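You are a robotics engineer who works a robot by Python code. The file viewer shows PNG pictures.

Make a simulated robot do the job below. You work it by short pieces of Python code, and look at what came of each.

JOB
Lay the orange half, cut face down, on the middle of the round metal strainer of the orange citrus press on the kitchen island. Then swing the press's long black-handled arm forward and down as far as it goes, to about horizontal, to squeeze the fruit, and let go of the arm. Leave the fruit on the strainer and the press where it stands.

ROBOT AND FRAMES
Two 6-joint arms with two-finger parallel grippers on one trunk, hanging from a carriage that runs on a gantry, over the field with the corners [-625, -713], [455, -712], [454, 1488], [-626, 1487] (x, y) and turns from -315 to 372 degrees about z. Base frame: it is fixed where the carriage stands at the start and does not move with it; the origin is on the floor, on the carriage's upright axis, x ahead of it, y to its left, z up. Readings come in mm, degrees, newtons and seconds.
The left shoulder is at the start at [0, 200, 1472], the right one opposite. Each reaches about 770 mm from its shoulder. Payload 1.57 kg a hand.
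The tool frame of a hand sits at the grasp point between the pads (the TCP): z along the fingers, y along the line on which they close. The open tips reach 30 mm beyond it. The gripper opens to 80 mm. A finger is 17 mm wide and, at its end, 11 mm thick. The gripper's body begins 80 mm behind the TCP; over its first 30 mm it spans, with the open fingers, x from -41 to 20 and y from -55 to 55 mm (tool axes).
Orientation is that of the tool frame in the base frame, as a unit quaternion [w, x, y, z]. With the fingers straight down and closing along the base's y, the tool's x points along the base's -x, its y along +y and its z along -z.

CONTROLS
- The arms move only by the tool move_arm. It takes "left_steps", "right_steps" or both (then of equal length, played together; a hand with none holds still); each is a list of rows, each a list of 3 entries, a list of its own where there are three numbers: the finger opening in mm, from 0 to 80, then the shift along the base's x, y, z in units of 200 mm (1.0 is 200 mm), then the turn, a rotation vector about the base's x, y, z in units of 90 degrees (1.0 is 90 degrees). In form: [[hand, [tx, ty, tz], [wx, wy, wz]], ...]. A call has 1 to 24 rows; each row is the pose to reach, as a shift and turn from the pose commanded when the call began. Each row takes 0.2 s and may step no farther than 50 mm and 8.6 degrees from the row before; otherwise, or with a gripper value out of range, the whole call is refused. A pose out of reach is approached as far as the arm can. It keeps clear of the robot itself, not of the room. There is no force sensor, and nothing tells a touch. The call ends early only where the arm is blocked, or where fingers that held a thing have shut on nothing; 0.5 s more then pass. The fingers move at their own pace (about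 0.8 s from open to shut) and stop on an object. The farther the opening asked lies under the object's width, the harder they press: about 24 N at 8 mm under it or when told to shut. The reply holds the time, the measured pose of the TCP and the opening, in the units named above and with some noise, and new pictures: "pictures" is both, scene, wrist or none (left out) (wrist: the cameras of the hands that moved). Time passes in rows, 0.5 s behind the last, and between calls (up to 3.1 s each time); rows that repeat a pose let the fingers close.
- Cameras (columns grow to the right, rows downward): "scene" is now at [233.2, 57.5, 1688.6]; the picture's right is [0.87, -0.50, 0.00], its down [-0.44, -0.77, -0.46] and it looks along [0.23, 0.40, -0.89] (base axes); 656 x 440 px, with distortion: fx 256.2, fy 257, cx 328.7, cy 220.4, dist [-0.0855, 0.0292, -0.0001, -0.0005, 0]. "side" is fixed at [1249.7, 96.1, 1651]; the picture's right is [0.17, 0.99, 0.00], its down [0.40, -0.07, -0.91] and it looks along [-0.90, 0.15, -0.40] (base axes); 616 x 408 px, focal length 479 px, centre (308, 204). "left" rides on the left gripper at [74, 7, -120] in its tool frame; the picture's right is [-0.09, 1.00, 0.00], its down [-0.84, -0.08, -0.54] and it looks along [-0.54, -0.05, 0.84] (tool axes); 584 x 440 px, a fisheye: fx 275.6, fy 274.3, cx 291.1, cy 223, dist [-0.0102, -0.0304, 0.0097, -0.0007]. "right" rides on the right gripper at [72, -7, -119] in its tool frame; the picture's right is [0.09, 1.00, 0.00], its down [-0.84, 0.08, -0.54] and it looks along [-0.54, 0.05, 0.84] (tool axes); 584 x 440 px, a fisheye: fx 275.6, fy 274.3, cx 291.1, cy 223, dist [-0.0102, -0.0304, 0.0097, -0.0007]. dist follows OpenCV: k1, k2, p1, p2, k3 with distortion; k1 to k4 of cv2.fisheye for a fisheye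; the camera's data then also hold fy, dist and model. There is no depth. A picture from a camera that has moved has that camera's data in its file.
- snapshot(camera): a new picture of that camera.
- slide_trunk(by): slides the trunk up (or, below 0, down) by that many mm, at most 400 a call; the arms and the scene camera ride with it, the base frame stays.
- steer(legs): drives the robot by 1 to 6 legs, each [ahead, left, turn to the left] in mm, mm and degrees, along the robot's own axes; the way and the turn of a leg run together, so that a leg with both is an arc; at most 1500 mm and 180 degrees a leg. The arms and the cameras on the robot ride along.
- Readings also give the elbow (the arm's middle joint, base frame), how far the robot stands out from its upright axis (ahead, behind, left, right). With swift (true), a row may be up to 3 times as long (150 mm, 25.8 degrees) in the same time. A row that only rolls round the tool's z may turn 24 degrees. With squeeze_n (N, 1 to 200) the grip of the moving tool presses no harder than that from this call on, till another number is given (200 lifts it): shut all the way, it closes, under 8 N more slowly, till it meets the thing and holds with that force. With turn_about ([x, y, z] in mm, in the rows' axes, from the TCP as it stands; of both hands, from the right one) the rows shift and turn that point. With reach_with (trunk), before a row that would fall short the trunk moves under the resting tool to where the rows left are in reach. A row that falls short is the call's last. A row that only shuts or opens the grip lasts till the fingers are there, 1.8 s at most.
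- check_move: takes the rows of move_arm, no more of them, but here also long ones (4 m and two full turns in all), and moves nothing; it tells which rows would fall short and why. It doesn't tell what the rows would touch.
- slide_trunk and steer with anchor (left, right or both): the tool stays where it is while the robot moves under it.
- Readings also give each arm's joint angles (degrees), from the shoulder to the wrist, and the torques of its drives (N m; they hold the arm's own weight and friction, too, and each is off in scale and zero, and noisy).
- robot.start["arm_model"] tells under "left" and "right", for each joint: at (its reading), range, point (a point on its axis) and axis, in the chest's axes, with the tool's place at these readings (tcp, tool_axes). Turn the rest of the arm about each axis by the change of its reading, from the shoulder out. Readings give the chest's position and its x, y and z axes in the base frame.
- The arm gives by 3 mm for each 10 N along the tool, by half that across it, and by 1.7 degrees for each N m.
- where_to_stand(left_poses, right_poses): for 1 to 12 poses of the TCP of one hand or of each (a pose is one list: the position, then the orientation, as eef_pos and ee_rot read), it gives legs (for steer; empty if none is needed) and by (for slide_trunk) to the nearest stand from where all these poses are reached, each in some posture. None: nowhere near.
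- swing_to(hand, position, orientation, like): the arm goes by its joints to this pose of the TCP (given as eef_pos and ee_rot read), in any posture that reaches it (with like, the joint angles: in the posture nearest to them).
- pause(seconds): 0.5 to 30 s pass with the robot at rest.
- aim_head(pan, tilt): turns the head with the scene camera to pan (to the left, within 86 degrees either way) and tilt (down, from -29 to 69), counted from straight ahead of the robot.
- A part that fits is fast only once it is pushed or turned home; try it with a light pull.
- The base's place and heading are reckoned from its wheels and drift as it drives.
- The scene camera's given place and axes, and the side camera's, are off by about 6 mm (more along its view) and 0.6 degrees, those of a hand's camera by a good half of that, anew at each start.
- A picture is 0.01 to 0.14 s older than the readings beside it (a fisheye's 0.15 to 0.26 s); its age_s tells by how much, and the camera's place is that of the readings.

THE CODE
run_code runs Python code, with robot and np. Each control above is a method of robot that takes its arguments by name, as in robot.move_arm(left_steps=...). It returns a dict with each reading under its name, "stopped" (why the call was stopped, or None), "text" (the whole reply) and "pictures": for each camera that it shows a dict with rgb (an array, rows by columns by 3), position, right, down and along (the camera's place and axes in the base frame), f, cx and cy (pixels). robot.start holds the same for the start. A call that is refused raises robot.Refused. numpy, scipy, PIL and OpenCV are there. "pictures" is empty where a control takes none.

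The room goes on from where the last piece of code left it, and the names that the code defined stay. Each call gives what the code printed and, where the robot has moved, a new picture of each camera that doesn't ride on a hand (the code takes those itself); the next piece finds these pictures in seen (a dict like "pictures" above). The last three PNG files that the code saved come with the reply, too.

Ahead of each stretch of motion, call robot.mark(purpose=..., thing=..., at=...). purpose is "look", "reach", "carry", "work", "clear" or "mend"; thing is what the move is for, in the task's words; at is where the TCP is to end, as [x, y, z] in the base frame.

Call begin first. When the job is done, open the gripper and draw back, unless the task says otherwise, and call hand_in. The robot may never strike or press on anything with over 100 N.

Request:
begin()

```text
The code runs in /workdir/runs/start0.
clock: 0.0
left_eef_pos: [519.9, 199.6, 1120.5]
left_ee_rot: [0.479, 0.0, 0.878, 0.0]
left_opening: 80.0
left_joint angles: [0.0, 12.8, 0.0, 99.3, 0.0, -54.9, 0.0]
left_joint torques: [0.01, 8.94, -0.54, 5.38, -0.07, 0.81, 0.07]
left_elbow: [100.6, 200.7, 1184.3]
right_eef_pos: [519.5, -199.4, 1121.1]
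right_ee_rot: [0.479, 0.0, 0.878, 0.0]
right_opening: 80.1
right_joint angles: [0.0, 12.8, 0.0, 99.5, 0.0, -55.0, 0.0]
right_joint torques: [-0.77, 8.51, 0.71, 4.92, -0.02, 0.85, 0.01]
right_elbow: [100.4, -196.7, 1185.1]
trunk travel left (down, up): [-552.0, 84.0]
robot x, y, heading: [1.4, -4.8, -0.0]
stands out: [549.0, 94.0, 263.0, 263.0]
chest position: [-0.0, -0.6, 1472.3]
chest axes: [[1.0, 0.0, 0.0], [0.0, 1.0, 0.0], [0.0, 0.0, 1.0]]
head pan, tilt: [60.0, 62.5]
at 0 s; pictures: scene, side
```

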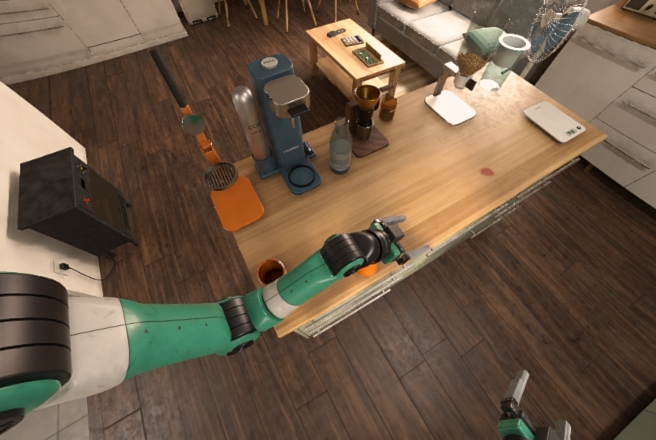

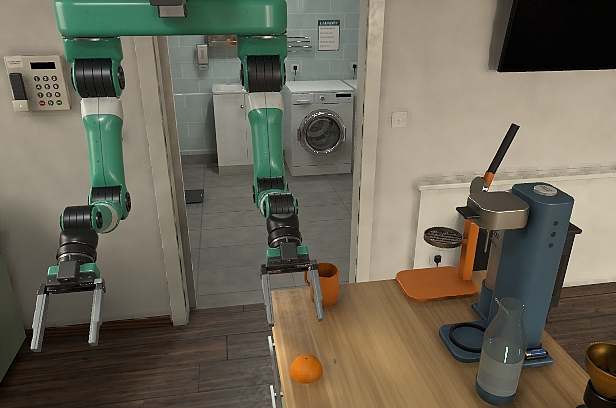

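```python
import numpy as np, cv2
from PIL import Image
print({k:v for k,v in robot.start.items() if k not in('pictures','text')})
P0=robot.start['pictures']
for k,v in P0.items():
    print(k,{a:b for a,b in v.items() if a!='rgb'})
def save(p,name,box=None,s=3):
    im=Image.fromarray(np.asarray(p['rgb']).astype(np.uint8))
    if box: im=im.crop(box)
    im=im.resize((int(im.width*s),int(im.height*s)),Image.BICUBIC); im.save(name)
save(P0['scene'],'a.png',(130,30,430,330),4)
save(P0['side'],'b.png',(250,100,616,408),3.5)
l=robot.snapshot(camera='left'); print(l.keys()); print({a:b for a,b in l['pictures']['left'].items() if a!='rgb'})
save(l['pictures']['left'],'c.png',None,2)
```

```text
{'stopped': None, 'clock': 0.0, 'left_eef_pos': [519.9, 199.6, 1120.5], 'left_ee_rot': [0.479, 0.0, 0.878, 0.0], 'left_opening': 80.0, 'left_joint angles': [0.0, 12.8, 0.0, 99.3, 0.0, -54.9, 0.0], 'left_joint torques': [0.01, 8.94, -0.54, 5.38, -0.07, 0.81, 0.07], 'left_elbow': [100.6, 200.7, 1184.3], 'right_eef_pos': [519.5, -199.4, 1121.1], 'right_ee_rot': [0.479, 0.0, 0.878, 0.0], 'right_opening': 80.1, 'right_joint angles': [0.0, 12.8, 0.0, 99.5, 0.0, -55.0, 0.0], 'right_joint torques': [-0.77, 8.51, 0.71, 4.92, -0.02, 0.85, 0.01], 'right_elbow': [100.4, -196.7, 1185.1], 'trunk travel left (down, up)': [-552.0, 84.0], 'robot x, y, heading': [1.4, -4.8, -0.0], 'stands out': [549.0, 94.0, 263.0, 263.0], 'chest position': [-0.0, -0.6, 1472.3], 'chest axes': [[1.0, 0.0, 0.0], [0.0, 1.0, 0.0], [0.0, 0.0, 1.0]], 'head pan, tilt': [60.0, 62.5], 'arm_model': {'left': {'at': [-0.01, 12.83, 0.0, 99.34, -0.01, -54.87, 0.01], 'range': [[-107.0, 107.0], [-66.0, 124.0], [0.0, 0.0], [2.0, 147.0], [-164.0, 164.0], [-55.0, 115.0], [-172.0, 172.0]], 'point': [[0.0, 199.6, 95.2], [0.0, 199.6, 0.0],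 [20.2, 199.6, -88.6], [99.9, 199.6, -287.9], [182.1, 199.6, -290.5], [330.2, 199.5, -230.1], [389.1, 199.5, -267.9]], 'axis': [[0.0, 0.0, 1.0], [-0.0001, -1.0, 0.0], [0.0, 0.0, 0.0], [-0.0001, -1.0, 0.0], [-0.9261, 0.0001, -0.3774], [0.0, -1.0, -0.0002], [-0.8415, -0.0001, 0.5402]], 'slides': [False, False, False, False, False, False, False], 'tcp': [519.5, 199.6, -351.7], 'tool_axes': [[-0.5402, 0.0, -0.8415], [-0.0001, 1.0, 0.0], [0.8415, 0.0001, -0.5402]]}, 'right': {'at': [0.0, 12.85, 0.0, 99.49, -0.01, -55.0, 0.01], 'range': [[-107.0, 107.0], [-66.0, 124.0], [0.0, 0.0], [2.0, 147.0], [-164.0, 164.0], [-55.0, 115.0], [-172.0, 172.0]], 'point': [[0.0, -199.6, 95.2], [0.0, -199.6, 0.0], [20.2, -199.6, -88.6], [99.9, -199.6, -287.9], [182.2, -199.6, -290.2], [330.1, -199.6, -229.4], [389.0, -199.6, -267.2]], 'axis': [[0.0, 0.0, -1.0], [0.0, -1.0, 0.0], [0.0, 0.0, 0.0], [0.0, -1.0, 0.0], [0.925, 0.0, 0.38], [-0.0001, -1.0, 0.0002], [0.8418, -0.0002, -0.5398]], 'slides': [False, False, False, False, False, False, False], 'tcp': [519.5, -199.6, -350.9], 'tool_axes': [[-0.5398, 0.0001, -0.8418], [0.0002, 1.0, 0.0], [0.8418, -0.0002, -0.5398]]}}}
scene {'position': array([ 233.2,   57.5, 1688.6]), 'right': array([ 0.8662, -0.4997,  0.    ]), 'down': array([-0.4434, -0.7686, -0.4611]), 'along': array([ 0.2304,  0.3994, -0.8873]), 'f': 256.2, 'cx': 328.7, 'cy': 220.4, 'fy': 257.0, 'dist': array([-0.0855,  0.0292, -0.0001, -0.0005,  0.    ]), 'model': 'radial', 'age_s': 0.029}
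right {'position': array([ 379.9, -204.6, 1124.4]), 'right': array([-0.0499,  0.9957, -0.0786]), 'down': array([-0.0029,  0.0786,  0.9969]), 'along': array([ 0.9988,  0.05  , -0.0011]), 'f': 275.6, 'cx': 291.1, 'cy': 223.0, 'fy': 274.3, 'dist': array([-0.0102, -0.0304,  0.0097, -0.0007]), 'model': 'fisheye', 'age_s': 0.242}
left {'position': array([ 378.8,  205.5, 1123.1]), 'right': array([0.0485, 0.9958, 0.0778]), 'down': array([-0.0048, -0.0777,  0.997 ]), 'along': array([ 0.9989, -0.0487,  0.001 ]), 'f': 275.6, 'cx': 291.1, 'cy': 223.0, 'fy': 274.3, 'dist': array([-0.0102, -0.0304,  0.0097, -0.0007]), 'model': 'fisheye', 'age_s': 0.194}
side {'position': array([1249.7,   96.1, 1651. ]), 'right': array([0.1668, 0.986 , 0.    ]), 'down': array([ 0.3982, -0.0673, -0.9148]), 'along': array([-0.902 ,  0.1526, -0.4039]), 'f': 478.6, 'cx': 308.0, 'cy': 204.0, 'age_s': 0.048}
dict_keys(['stopped', 'text', 'taken', 'pictures'])
{'position': array([ 378.8,  205.5, 1123.1]), 'right': array([0.0485, 0.9958, 0.0778]), 'down': array([-0.0048, -0.0777,  0.997 ]), 'along': array([ 0.9989, -0.0487,  0.001 ]), 'f': 275.6, 'cx': 291.1, 'cy': 223.0, 'fy': 274.3, 'dist': array([-0.0102, -0.0304,  0.0097, -0.0007]), 'model': 'fisheye', 'age_s': 0.194}
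at 0 s; pictures: a.png, b.png, c.png
```

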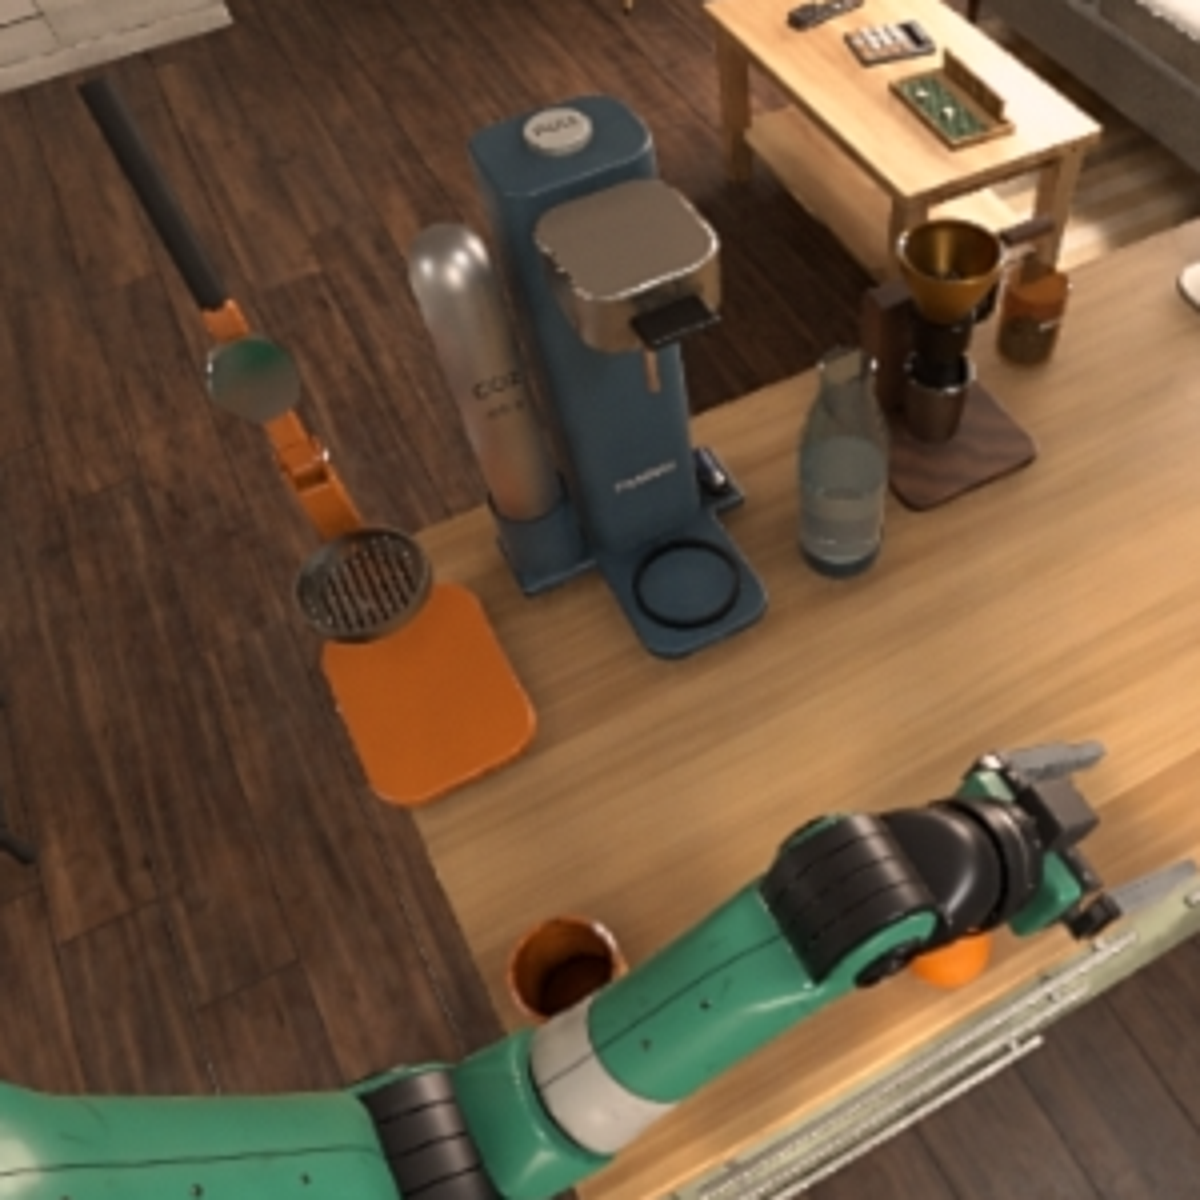

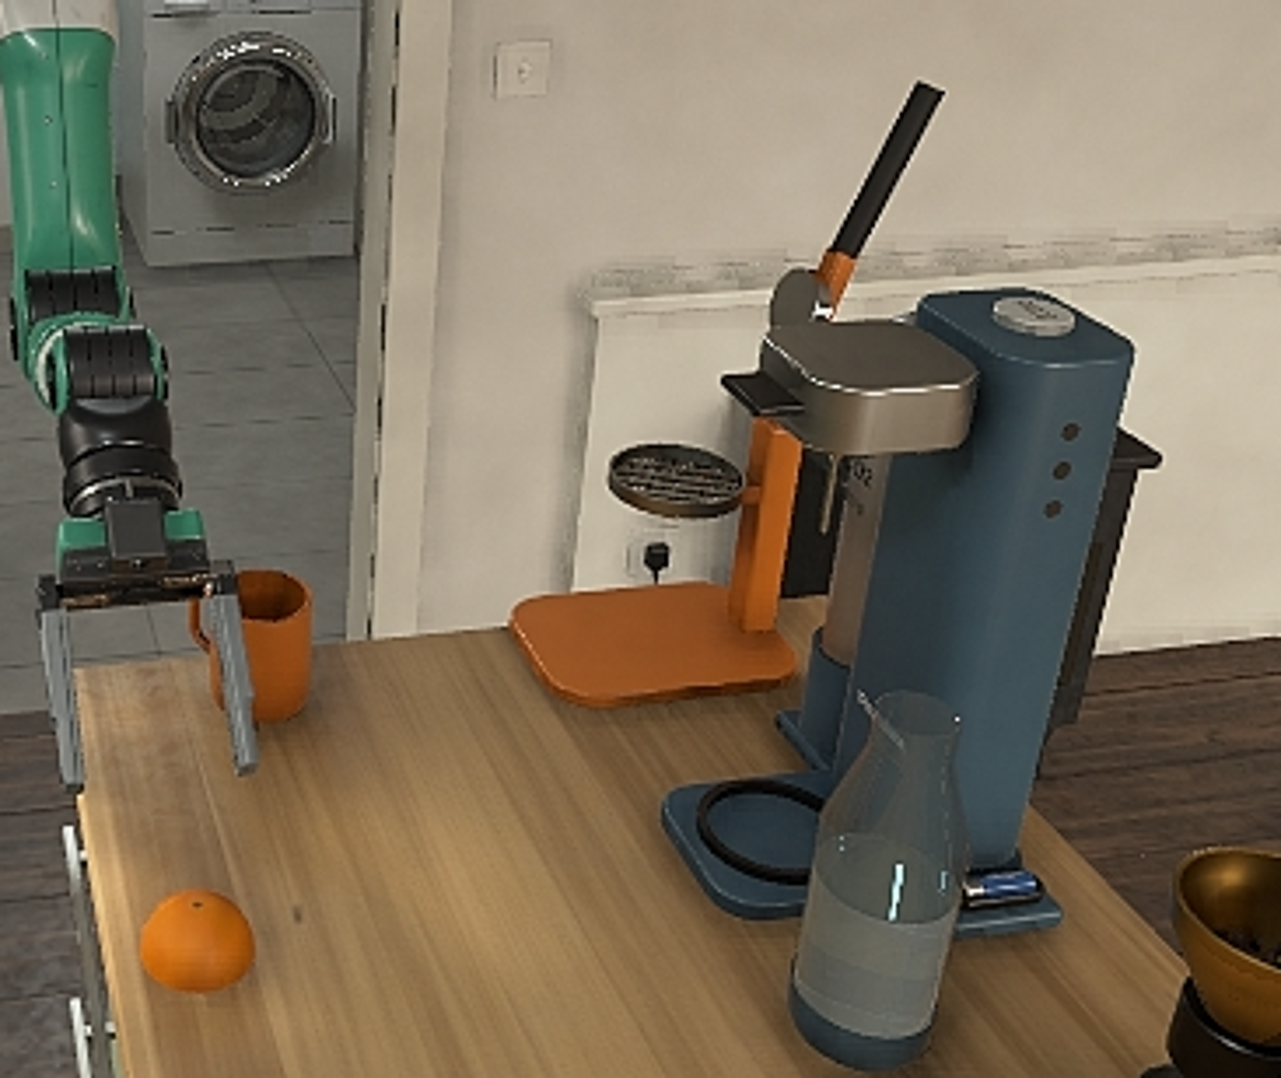

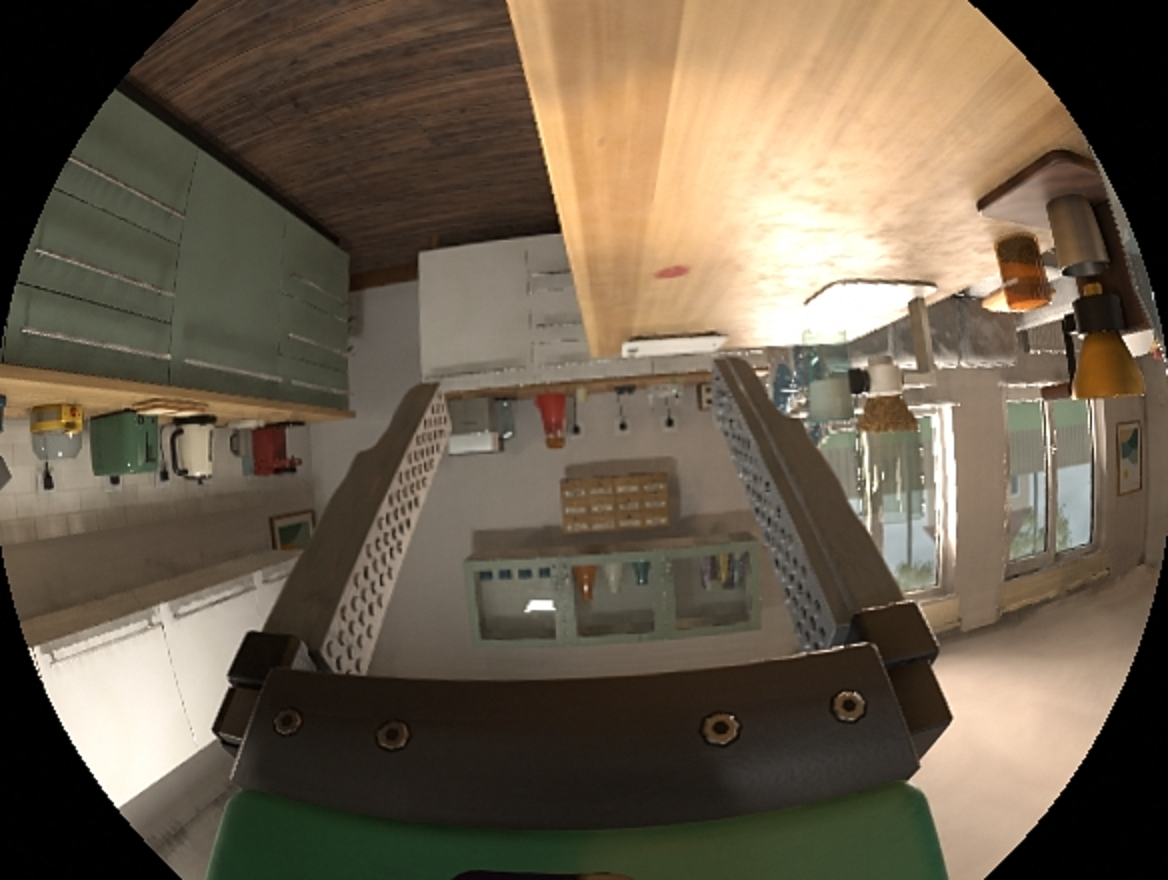

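```python
from scipy.spatial.transform import Rotation as R
def ray(p,u,v):
    f=p['f'];fy=p.get('fy',f)
    K=np.array([[f,0,p['cx']],[0,fy,p['cy']],[0,0,1.]])
    pt=np.array([[[u,v]]],float)
    m=p.get('model')
    if m=='fisheye': x,y=cv2.fisheye.undistortPoints(pt,K,np.array(p['dist'],float))[0,0]
    elif m: x,y=cv2.undistortPointsIter(pt,K,np.array(p['dist'],float),None,None,(3,100,1e-9))[0,0]
    else: x,y=(u-p['cx'])/f,(v-p['cy'])/fy
    d=x*np.array(p['right'])+y*np.array(p['down'])+np.array(p['along'])
    return np.array(p['position'],float),d/np.linalg.norm(d)
def proj(p,X):
    X=np.atleast_2d(np.array(X,float))-p['position']
    c=np.stack([X@p['right'],X@p['down'],X@p['along']],1)
    f=p['f'];fy=p.get('fy',f)
    K=np.array([[f,0,p['cx']],[0,fy,p['cy']],[0,0,1.]]);m=p.get('model')
    if m=='fisheye':
        r=np.hypot(c[:,0],c[:,1]);th=np.arctan2(r,c[:,2]);k=p['dist']
        td=th*(1+k[0]*th**2+k[1]*th**4+k[2]*th**6+k[3]*th**8)
        return np.stack([f*td*c[:,0]/r+p['cx'],fy*td*c[:,1]/r+p['cy']],1)
    return cv2.projectPoints(c,np.zeros(3),np.zeros(3),K,np.array(p['dist'],float) if m else None)[0][:,0]
def tri(*rs):
    A=np.zeros((3,3));b=np.zeros(3)
    for o,d in rs:
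        M=np.eye(3)-np.outer(d,d);A+=M;b+=M@o
    X=np.linalg.solve(A,b)
    return X.round(1),[round(float(np.linalg.norm(np.cross(X-o,d))),1) for o,d in rs]
def onz(r,z):
    o,d=r;return (o+d*(z-o[2])/d[2]).round(1)
sc=lambda x,y:ray(P0['scene'],130+x/4-.5,30+y/4-.5)
sd=lambda x,y:ray(P0['side'],250+x/3.5-.5,100+y/3.5-.5)
for n,a,b in [('strainer',(362,583),(678,474)),('tip',(95,88),(930,88)),('black start',(215,305),(843,255)),('orange',(950,950),(198,945)),('push',(557,128),(1034,313)),('ring',(686,583),(768,828)),('mug',(566,965),(265,595)),('bottle top',(846,365),(915,715)),('disc',(254,380),(800,310))]:
    print(n,tri(sc(*a),sd(*b)))
save(P0['scene'],'a.png',(140,40,280,240),7)
save(P0['side'],'b.png',(385,110,545,320),6)
save(P0['scene'],'c.png',(230,220,430,350),6)
```

```text
strainer (array([ 183. ,  646.3, 1056.3]), [1.5, 1.5])
tip (array([ 182. ,  802.7, 1356.1]), [6.3, 6.3])
black start (array([ 183.1,  756.7, 1232.8]), [6.4, 6.4])
orange (array([459.3, 216.1, 904.9]), [9.7, 9.7])
push (array([ 435.9,  727.9, 1289.2]), [5.9, 5.9])
ring (array([435.9, 612.3, 926.4]), [1.8, 1.8])
mug (array([194.7, 318.5, 987. ]), [1.9, 1.9])
bottle top (array([ 587.1,  591.4, 1126.8]), [3.3, 3.3])
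disc (array([ 182.8,  729. , 1190. ]), [5.5, 5.5])
at 0 s; pictures: a.png, b.png, c.png
```

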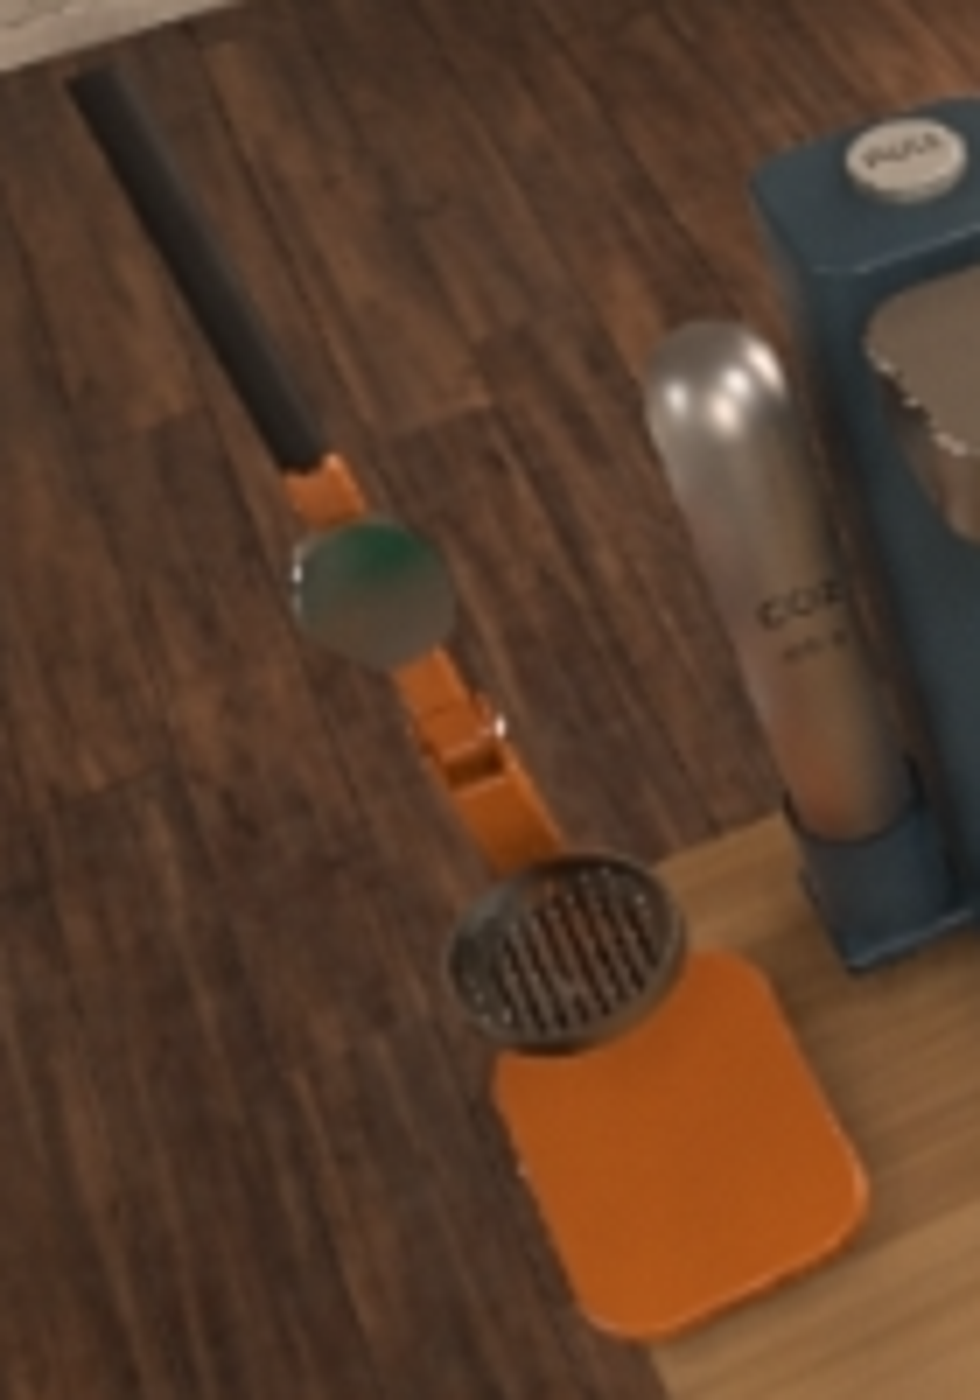

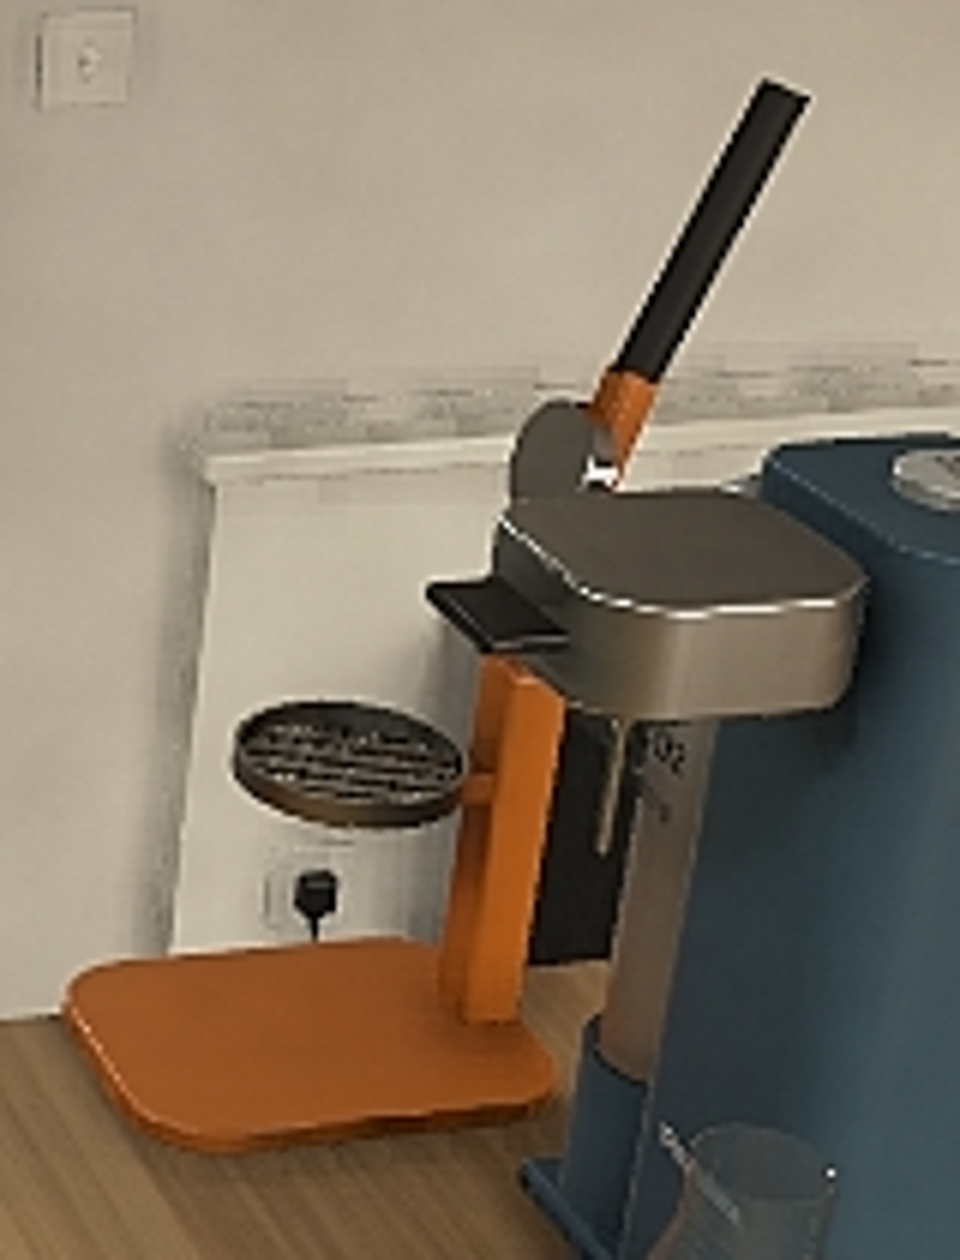

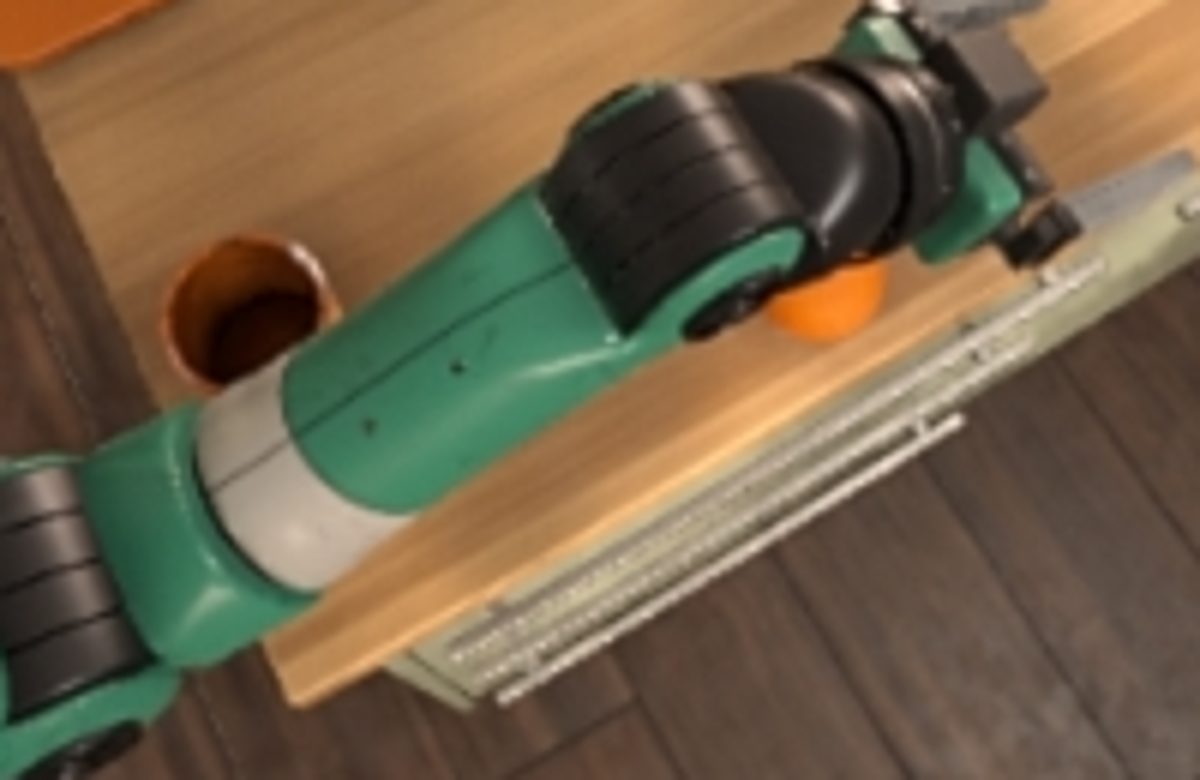

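```python
from scipy.optimize import least_squares
print('corner',tri(ray(P0['scene'],230+298/6-.5,220+705/6-.5),sd(77,668)))
AM=robot.start['arm_model']['left']
def fk(q,chest=(0,0,1472),hd=0):
    Rm=np.eye(3);t=np.zeros(3);pts=[];axs=[]
    for i in range(7):
        a=np.array(AM['axis'][i]);p=np.array(AM['point'][i])
        pts.append(Rm@p+t);axs.append(Rm@a)
        if np.linalg.norm(a)<.5: continue
        Ri=R.from_rotvec(a/np.linalg.norm(a)*np.radians(q[i]-AM['at'][i])).as_matrix()
        t=t+Rm@(p-Ri@p);Rm=Rm@Ri
    H=R.from_euler('z',hd,degrees=True).as_matrix()
    return H@(Rm@np.array(AM['tcp'])+t)+chest,H@Rm@np.array(AM['tool_axes']).T,np.array(pts)@H.T+chest,np.array(axs)@H.T
idx=[0,1,3,4,5,6]
def ik(p,Rm,q0,chest,hd=0):
    def f(x):
        q=np.zeros(7);q[idx]=x;a,b,_,_=fk(q,chest,hd)
        return np.r_[a-p,R.from_matrix(b@Rm.T).as_rotvec()*300,(x-np.array(q0)[idx])*1e-3]
    s=least_squares(f,np.array(q0,float)[idx]+1e-3);q=np.zeros(7);q[idx]=s.x
    return q.round(1),round(float(np.linalg.norm(s.fun[:6])),1)
def ori(az,pitch,roll=0):
    return (R.from_euler('z',az,degrees=True)*R.from_euler('y',90+pitch,degrees=True)*R.from_euler('z',roll,degrees=True)).as_matrix()
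def q2R(q): return R.from_quat([q[1],q[2],q[3],q[0]]).as_matrix()
q0=robot.start['left_joint angles']
print(fk(q0)[:2],ori(0,32.7))
for pit in (40,45,50,55):
  for cz in (1472,1550):
    print(pit,cz,'grasp',ik([447,220,930],ori(2,pit),q0,(0,0,cz)),'place',ik([177,632,1082],ori(68,pit),q0,(0,0,cz)),'above',ik([177,632,1110],ori(68,pit),q0,(0,0,cz)))
def overlay(p,pts,name,box,s):
    im=np.array(Image.fromarray(np.asarray(p['rgb']).astype(np.uint8)).crop(box).resize((int((box[2]-box[0])*s),int((box[3]-box[1])*s)),Image.BICUBIC))
    for u,v in proj(p,pts):
        cv2.circle(im,(int(round((u+.5-box[0])*s)),int(round((v+.5-box[1])*s))),2,(0,255,255),-1)
    Image.fromarray(im).save(name)
pts=[]
for h in('left','right'):
    Rm=q2R(robot.start[h+'_ee_rot']);p=np.array(robot.start[h+'_eef_pos'])
    for sy in(-1,1):
        for x in(-8.5,8.5):
            for y in (40,51): pts.append(p+Rm@[x,sy*y,30])
overlay(P0['side'],pts,'a.png',(240,250,350,400),8)
overlay(P0['scene'],pts,'b.png',(350,200,450,290),10)
overlay(P0['left'],pts[:8],'c.png',(180,140,420,300),5)
```

```text
corner (array([127.6, 171.8, 892. ]), [11.3, 11.3])
(array([ 519.20716964,  199.65854817, 1119.63612801]), array([[-5.41667889e-01, -1.14427439e-04,  8.40555879e-01],
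       [-2.03193472e-05,  9.99999998e-01,  1.04069168e-04],
       [-8.40555880e-01, -1.47017924e-05, -5.41667890e-01]])) [[-0.54024032  0.          0.84151078]
 [ 0.          1.          0.        ]
 [-0.84151078  0.         -0.54024032]]
40 1472 grasp (array([  3. ,   4.9,   0. ,  68.7,   1.9, -23.6,  -2.4]), 0.0) place (array([ 67.6,   5.7,   0. , 105.2,  -0.4, -60.9,   0.4]), 0.0) above (array([ 67.6,   7.2,   0. , 110.4,  -0.3, -67.5,   0.4]), 0.0)
40 1550 grasp (array([ 3. , 23.9,  0. , 14.4, -3.8, 11.4,  3. ]), 6.8) place (array([ 67.6,   4.8,   0. ,  87.4,  -0.5, -42.2,   0.6]), 0.0) above (array([ 67.6,   4.6,   0. ,  94.5,  -0.4, -49. ,   0.5]), 0.0)
45 1472 grasp (array([  2.9,   6.4,   0. ,  70.6,   1.3, -32. ,  -1.7]), 0.0) place (array([ 67.6,   8.8,   0. , 104.8,  -0.3, -68.6,   0.4]), 0.0) above (array([ 67.6,  10.5,   0. , 109.6,  -0.3, -75.1,   0.4]), 0.0)
45 1550 grasp (array([ 2.9, 25.7,  0. , 14.4, -7.9,  4.8,  7.2]), 1.5) place (array([ 67.6,   7.2,   0. ,  87.9,  -0.4, -50.1,   0.5]), 0.0) above (array([ 67.6,   7.2,   0. ,  94.6,  -0.3, -56.8,   0.5]), 0.0)
50 1472 grasp (array([  2.9,   8.4,   0. ,  71.2,   0.9, -39.7,  -1.4]), 0.0) place (array([ 67.6,  12.1,   0. , 103.5,  -0.3, -75.6,   0.4]), 0.0) above (array([ 67.6,  14. ,   0. , 108. ,  -0.2, -82. ,   0.3]), 0.0)
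50 1550 grasp (array([ 2.9, 23.8,  0. , 23.6,  4.5, -7.4, -5.2]), 0.0) place (array([ 67.6,   9.9,   0. ,  87.4,  -0.3, -57.4,   0.4]), 0.0) above (array([ 67.6,  10.2,   0. ,  93.8,  -0.3, -64. ,   0.4]), 0.0)
55 1472 grasp (array([  2.9,  11. ,   0. ,  70.8,   0.7, -46.8,  -1.2]), 0.0) place (array([ 67.6,  15.6,   0. , 101.4,  -0.2, -82. ,   0.3]), 0.0) above (array([ 67.6,  17.6,   0. , 105.7,  -0.2, -88.3,   0.3]), 0.0)
55 1550 grasp (array([  2.9,  25. ,   0. ,  25.5,   1.8, -15.5,  -2.5]), 0.0) place (array([ 67.6,  13. ,   0. ,  86. ,  -0.2, -64. ,   0.4]), 0.0) above (array([ 67.6,  13.4,   0. ,  92.2,  -0.2, -70.6,   0.4]), 0.0)
at 0 s; pictures: a.png, b.png, c.png
```

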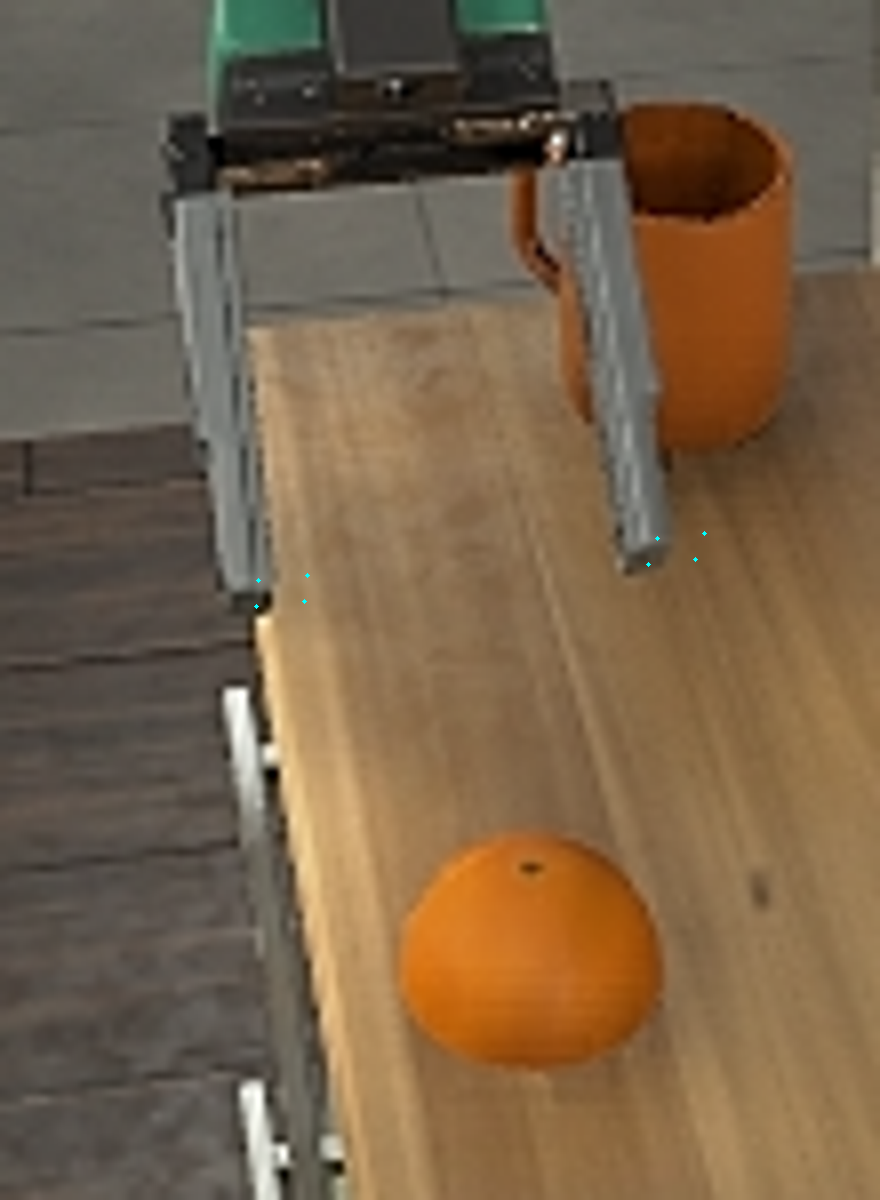

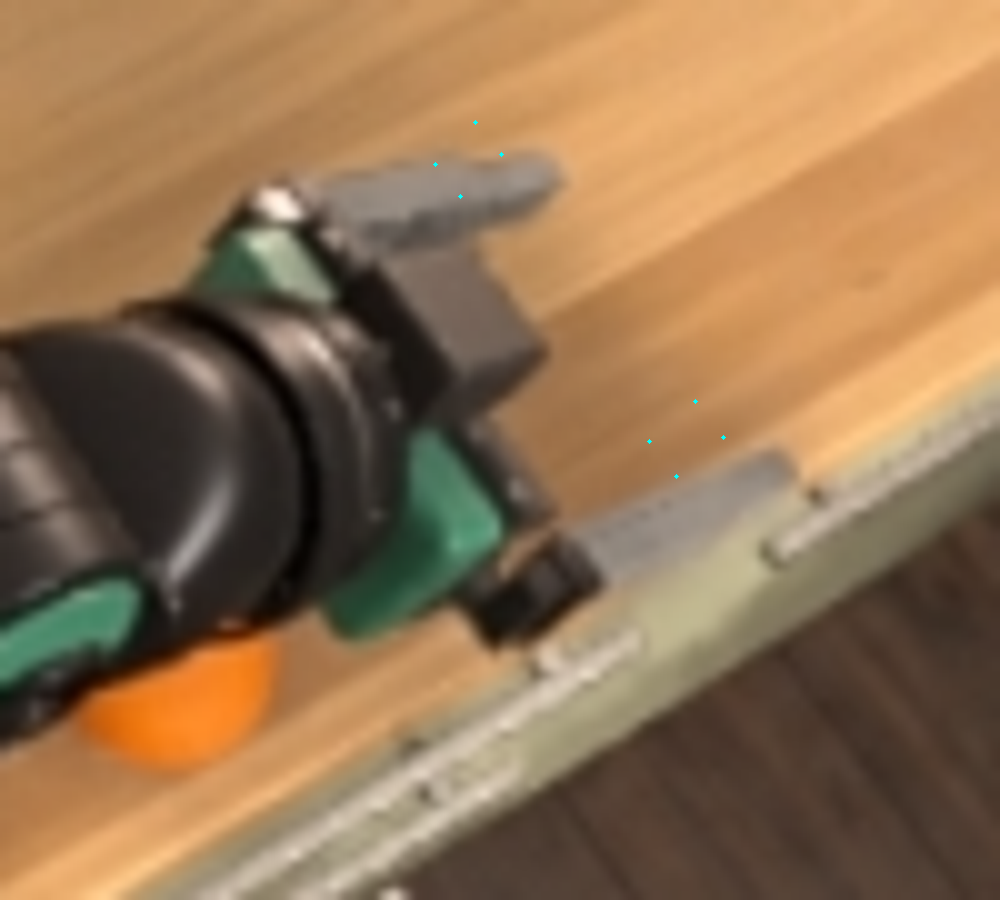

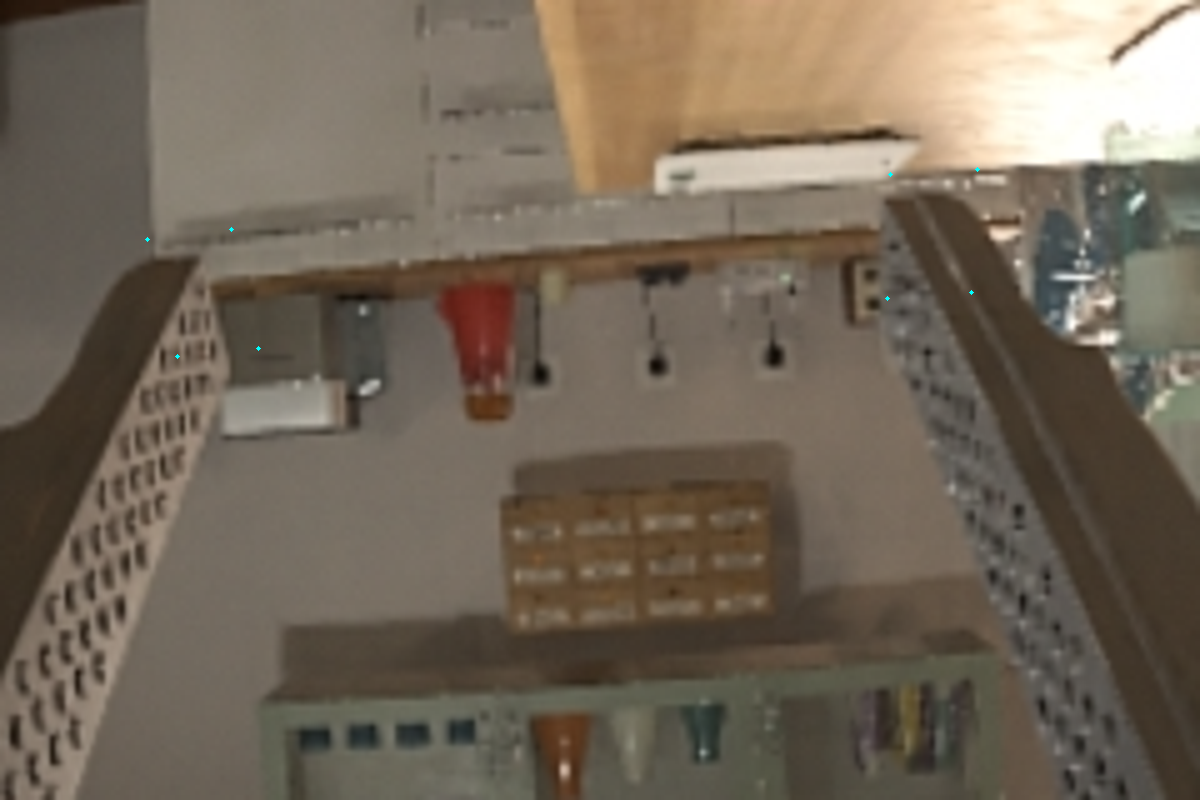

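```python
overlay(P0['side'],pts,'a.png',(10,250,120,370),8)
overlay(P0['scene'],pts,'b.png',(480,350,590,440),9)
save(P0['scene'],'c.png',(400,40,630,220),6)
```

```text
at 0 s; pictures: a.png, b.png, c.png
```

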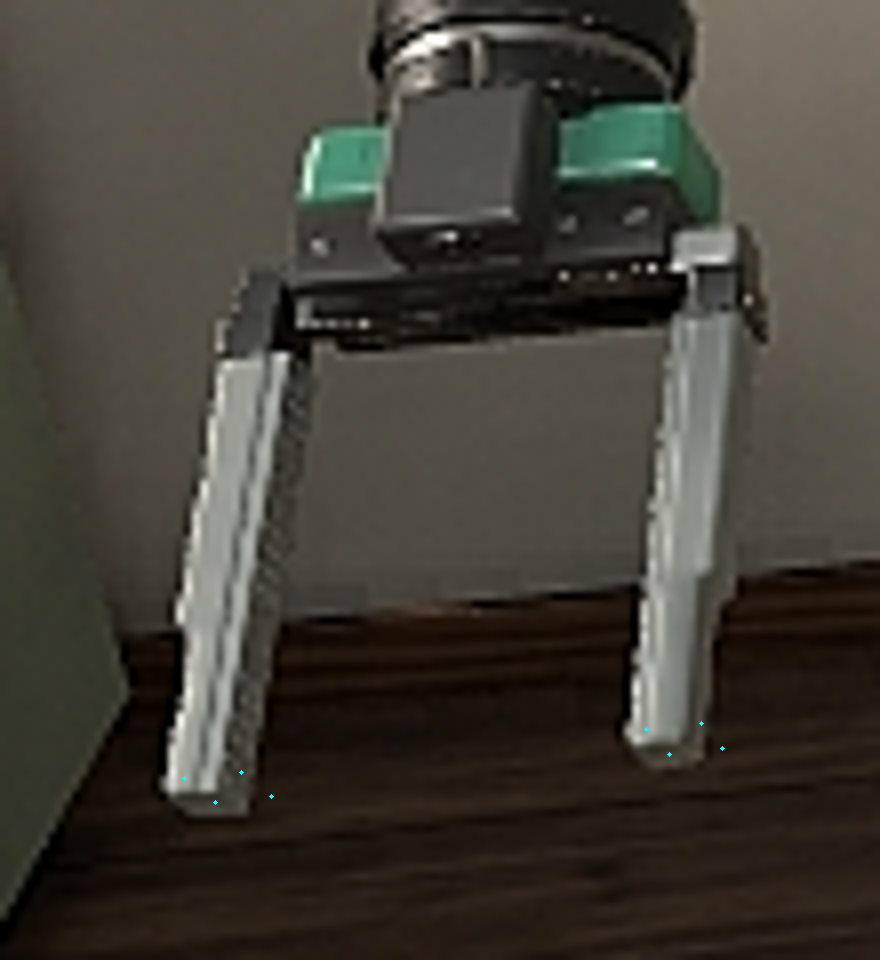

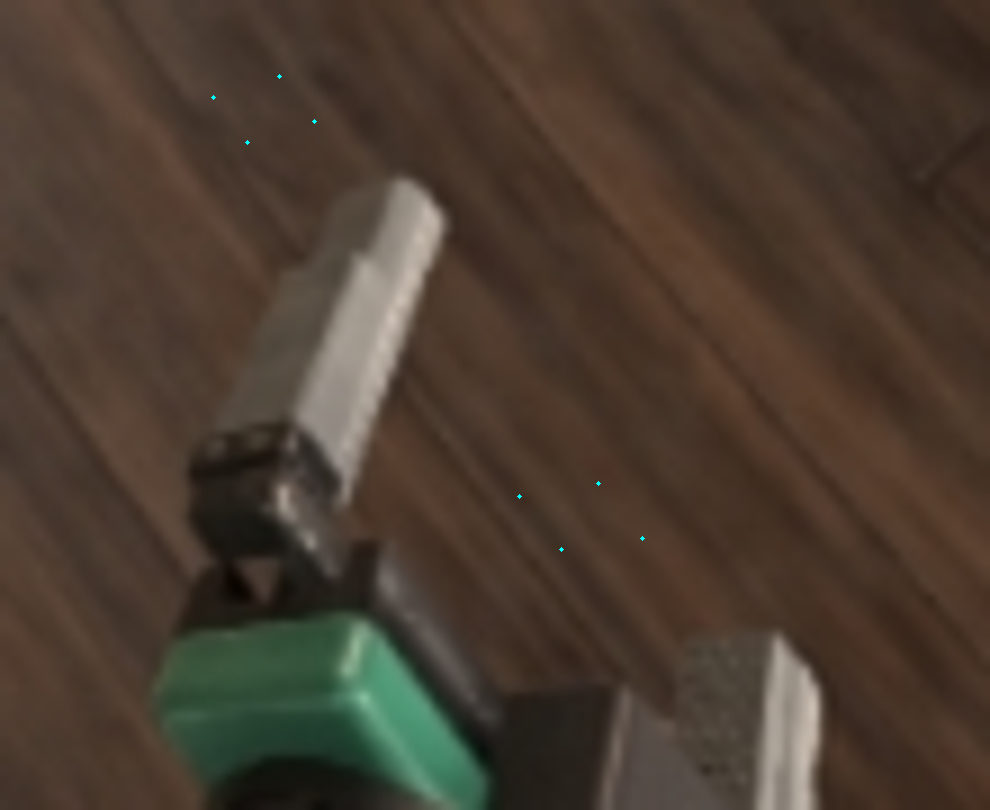

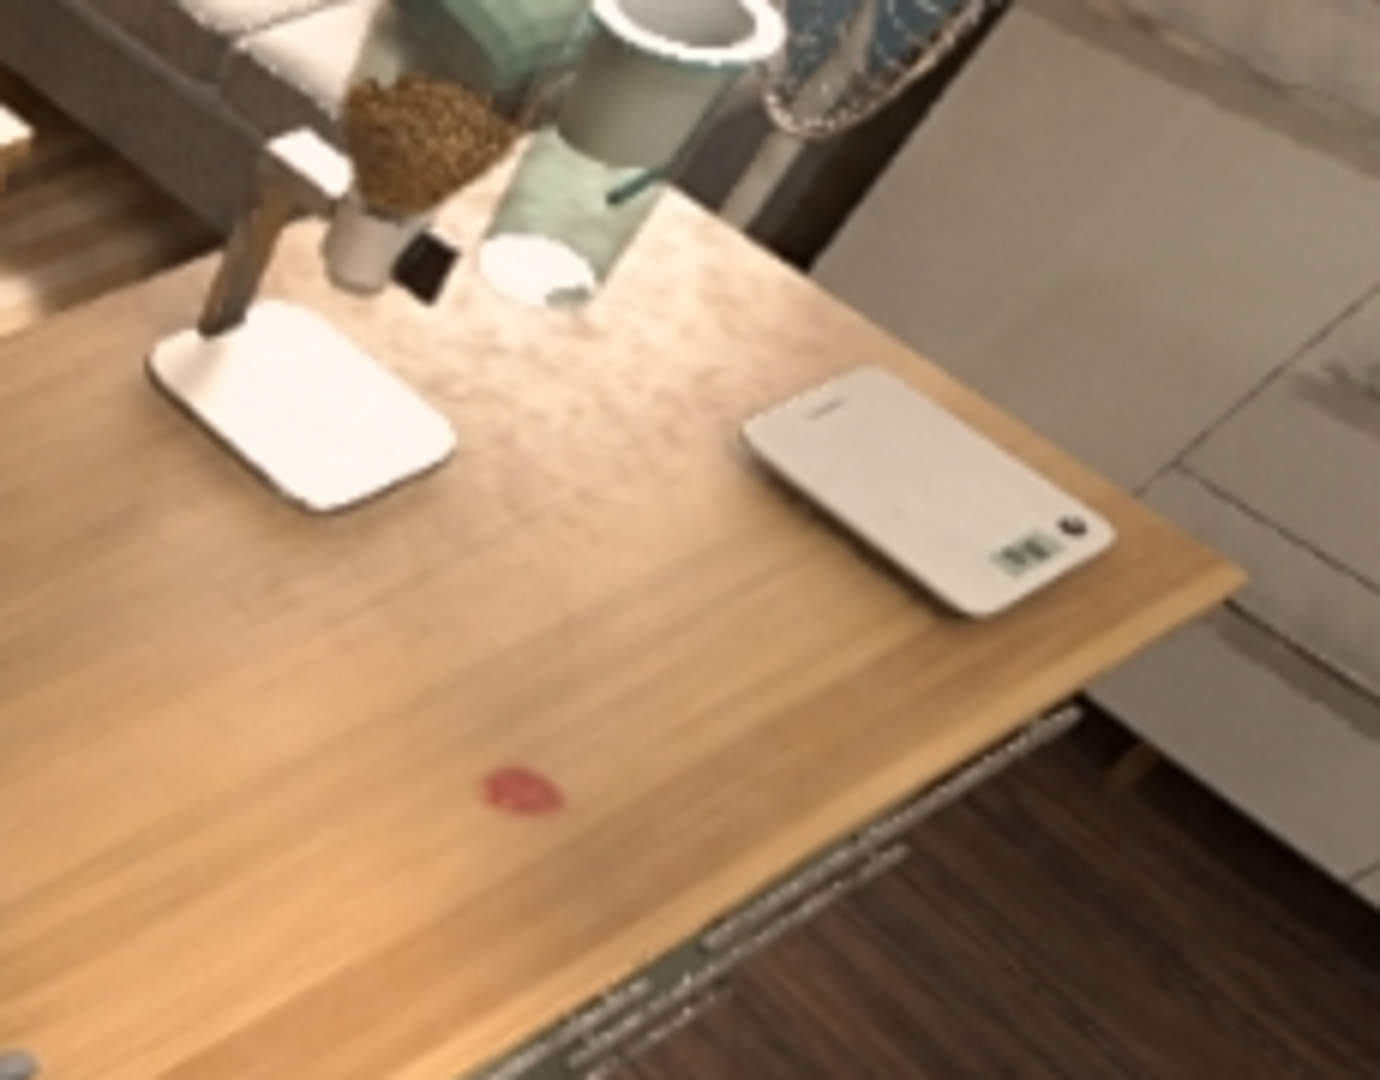

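```python
save(P0['left'],'a.png',(260,60,584,230),4)
save(P0['right'],'b.png',(300,20,584,260),4.5)
save(P0['right'],'c.png',None,2)
```

```text
at 0 s; pictures: a.png, b.png, c.png
```

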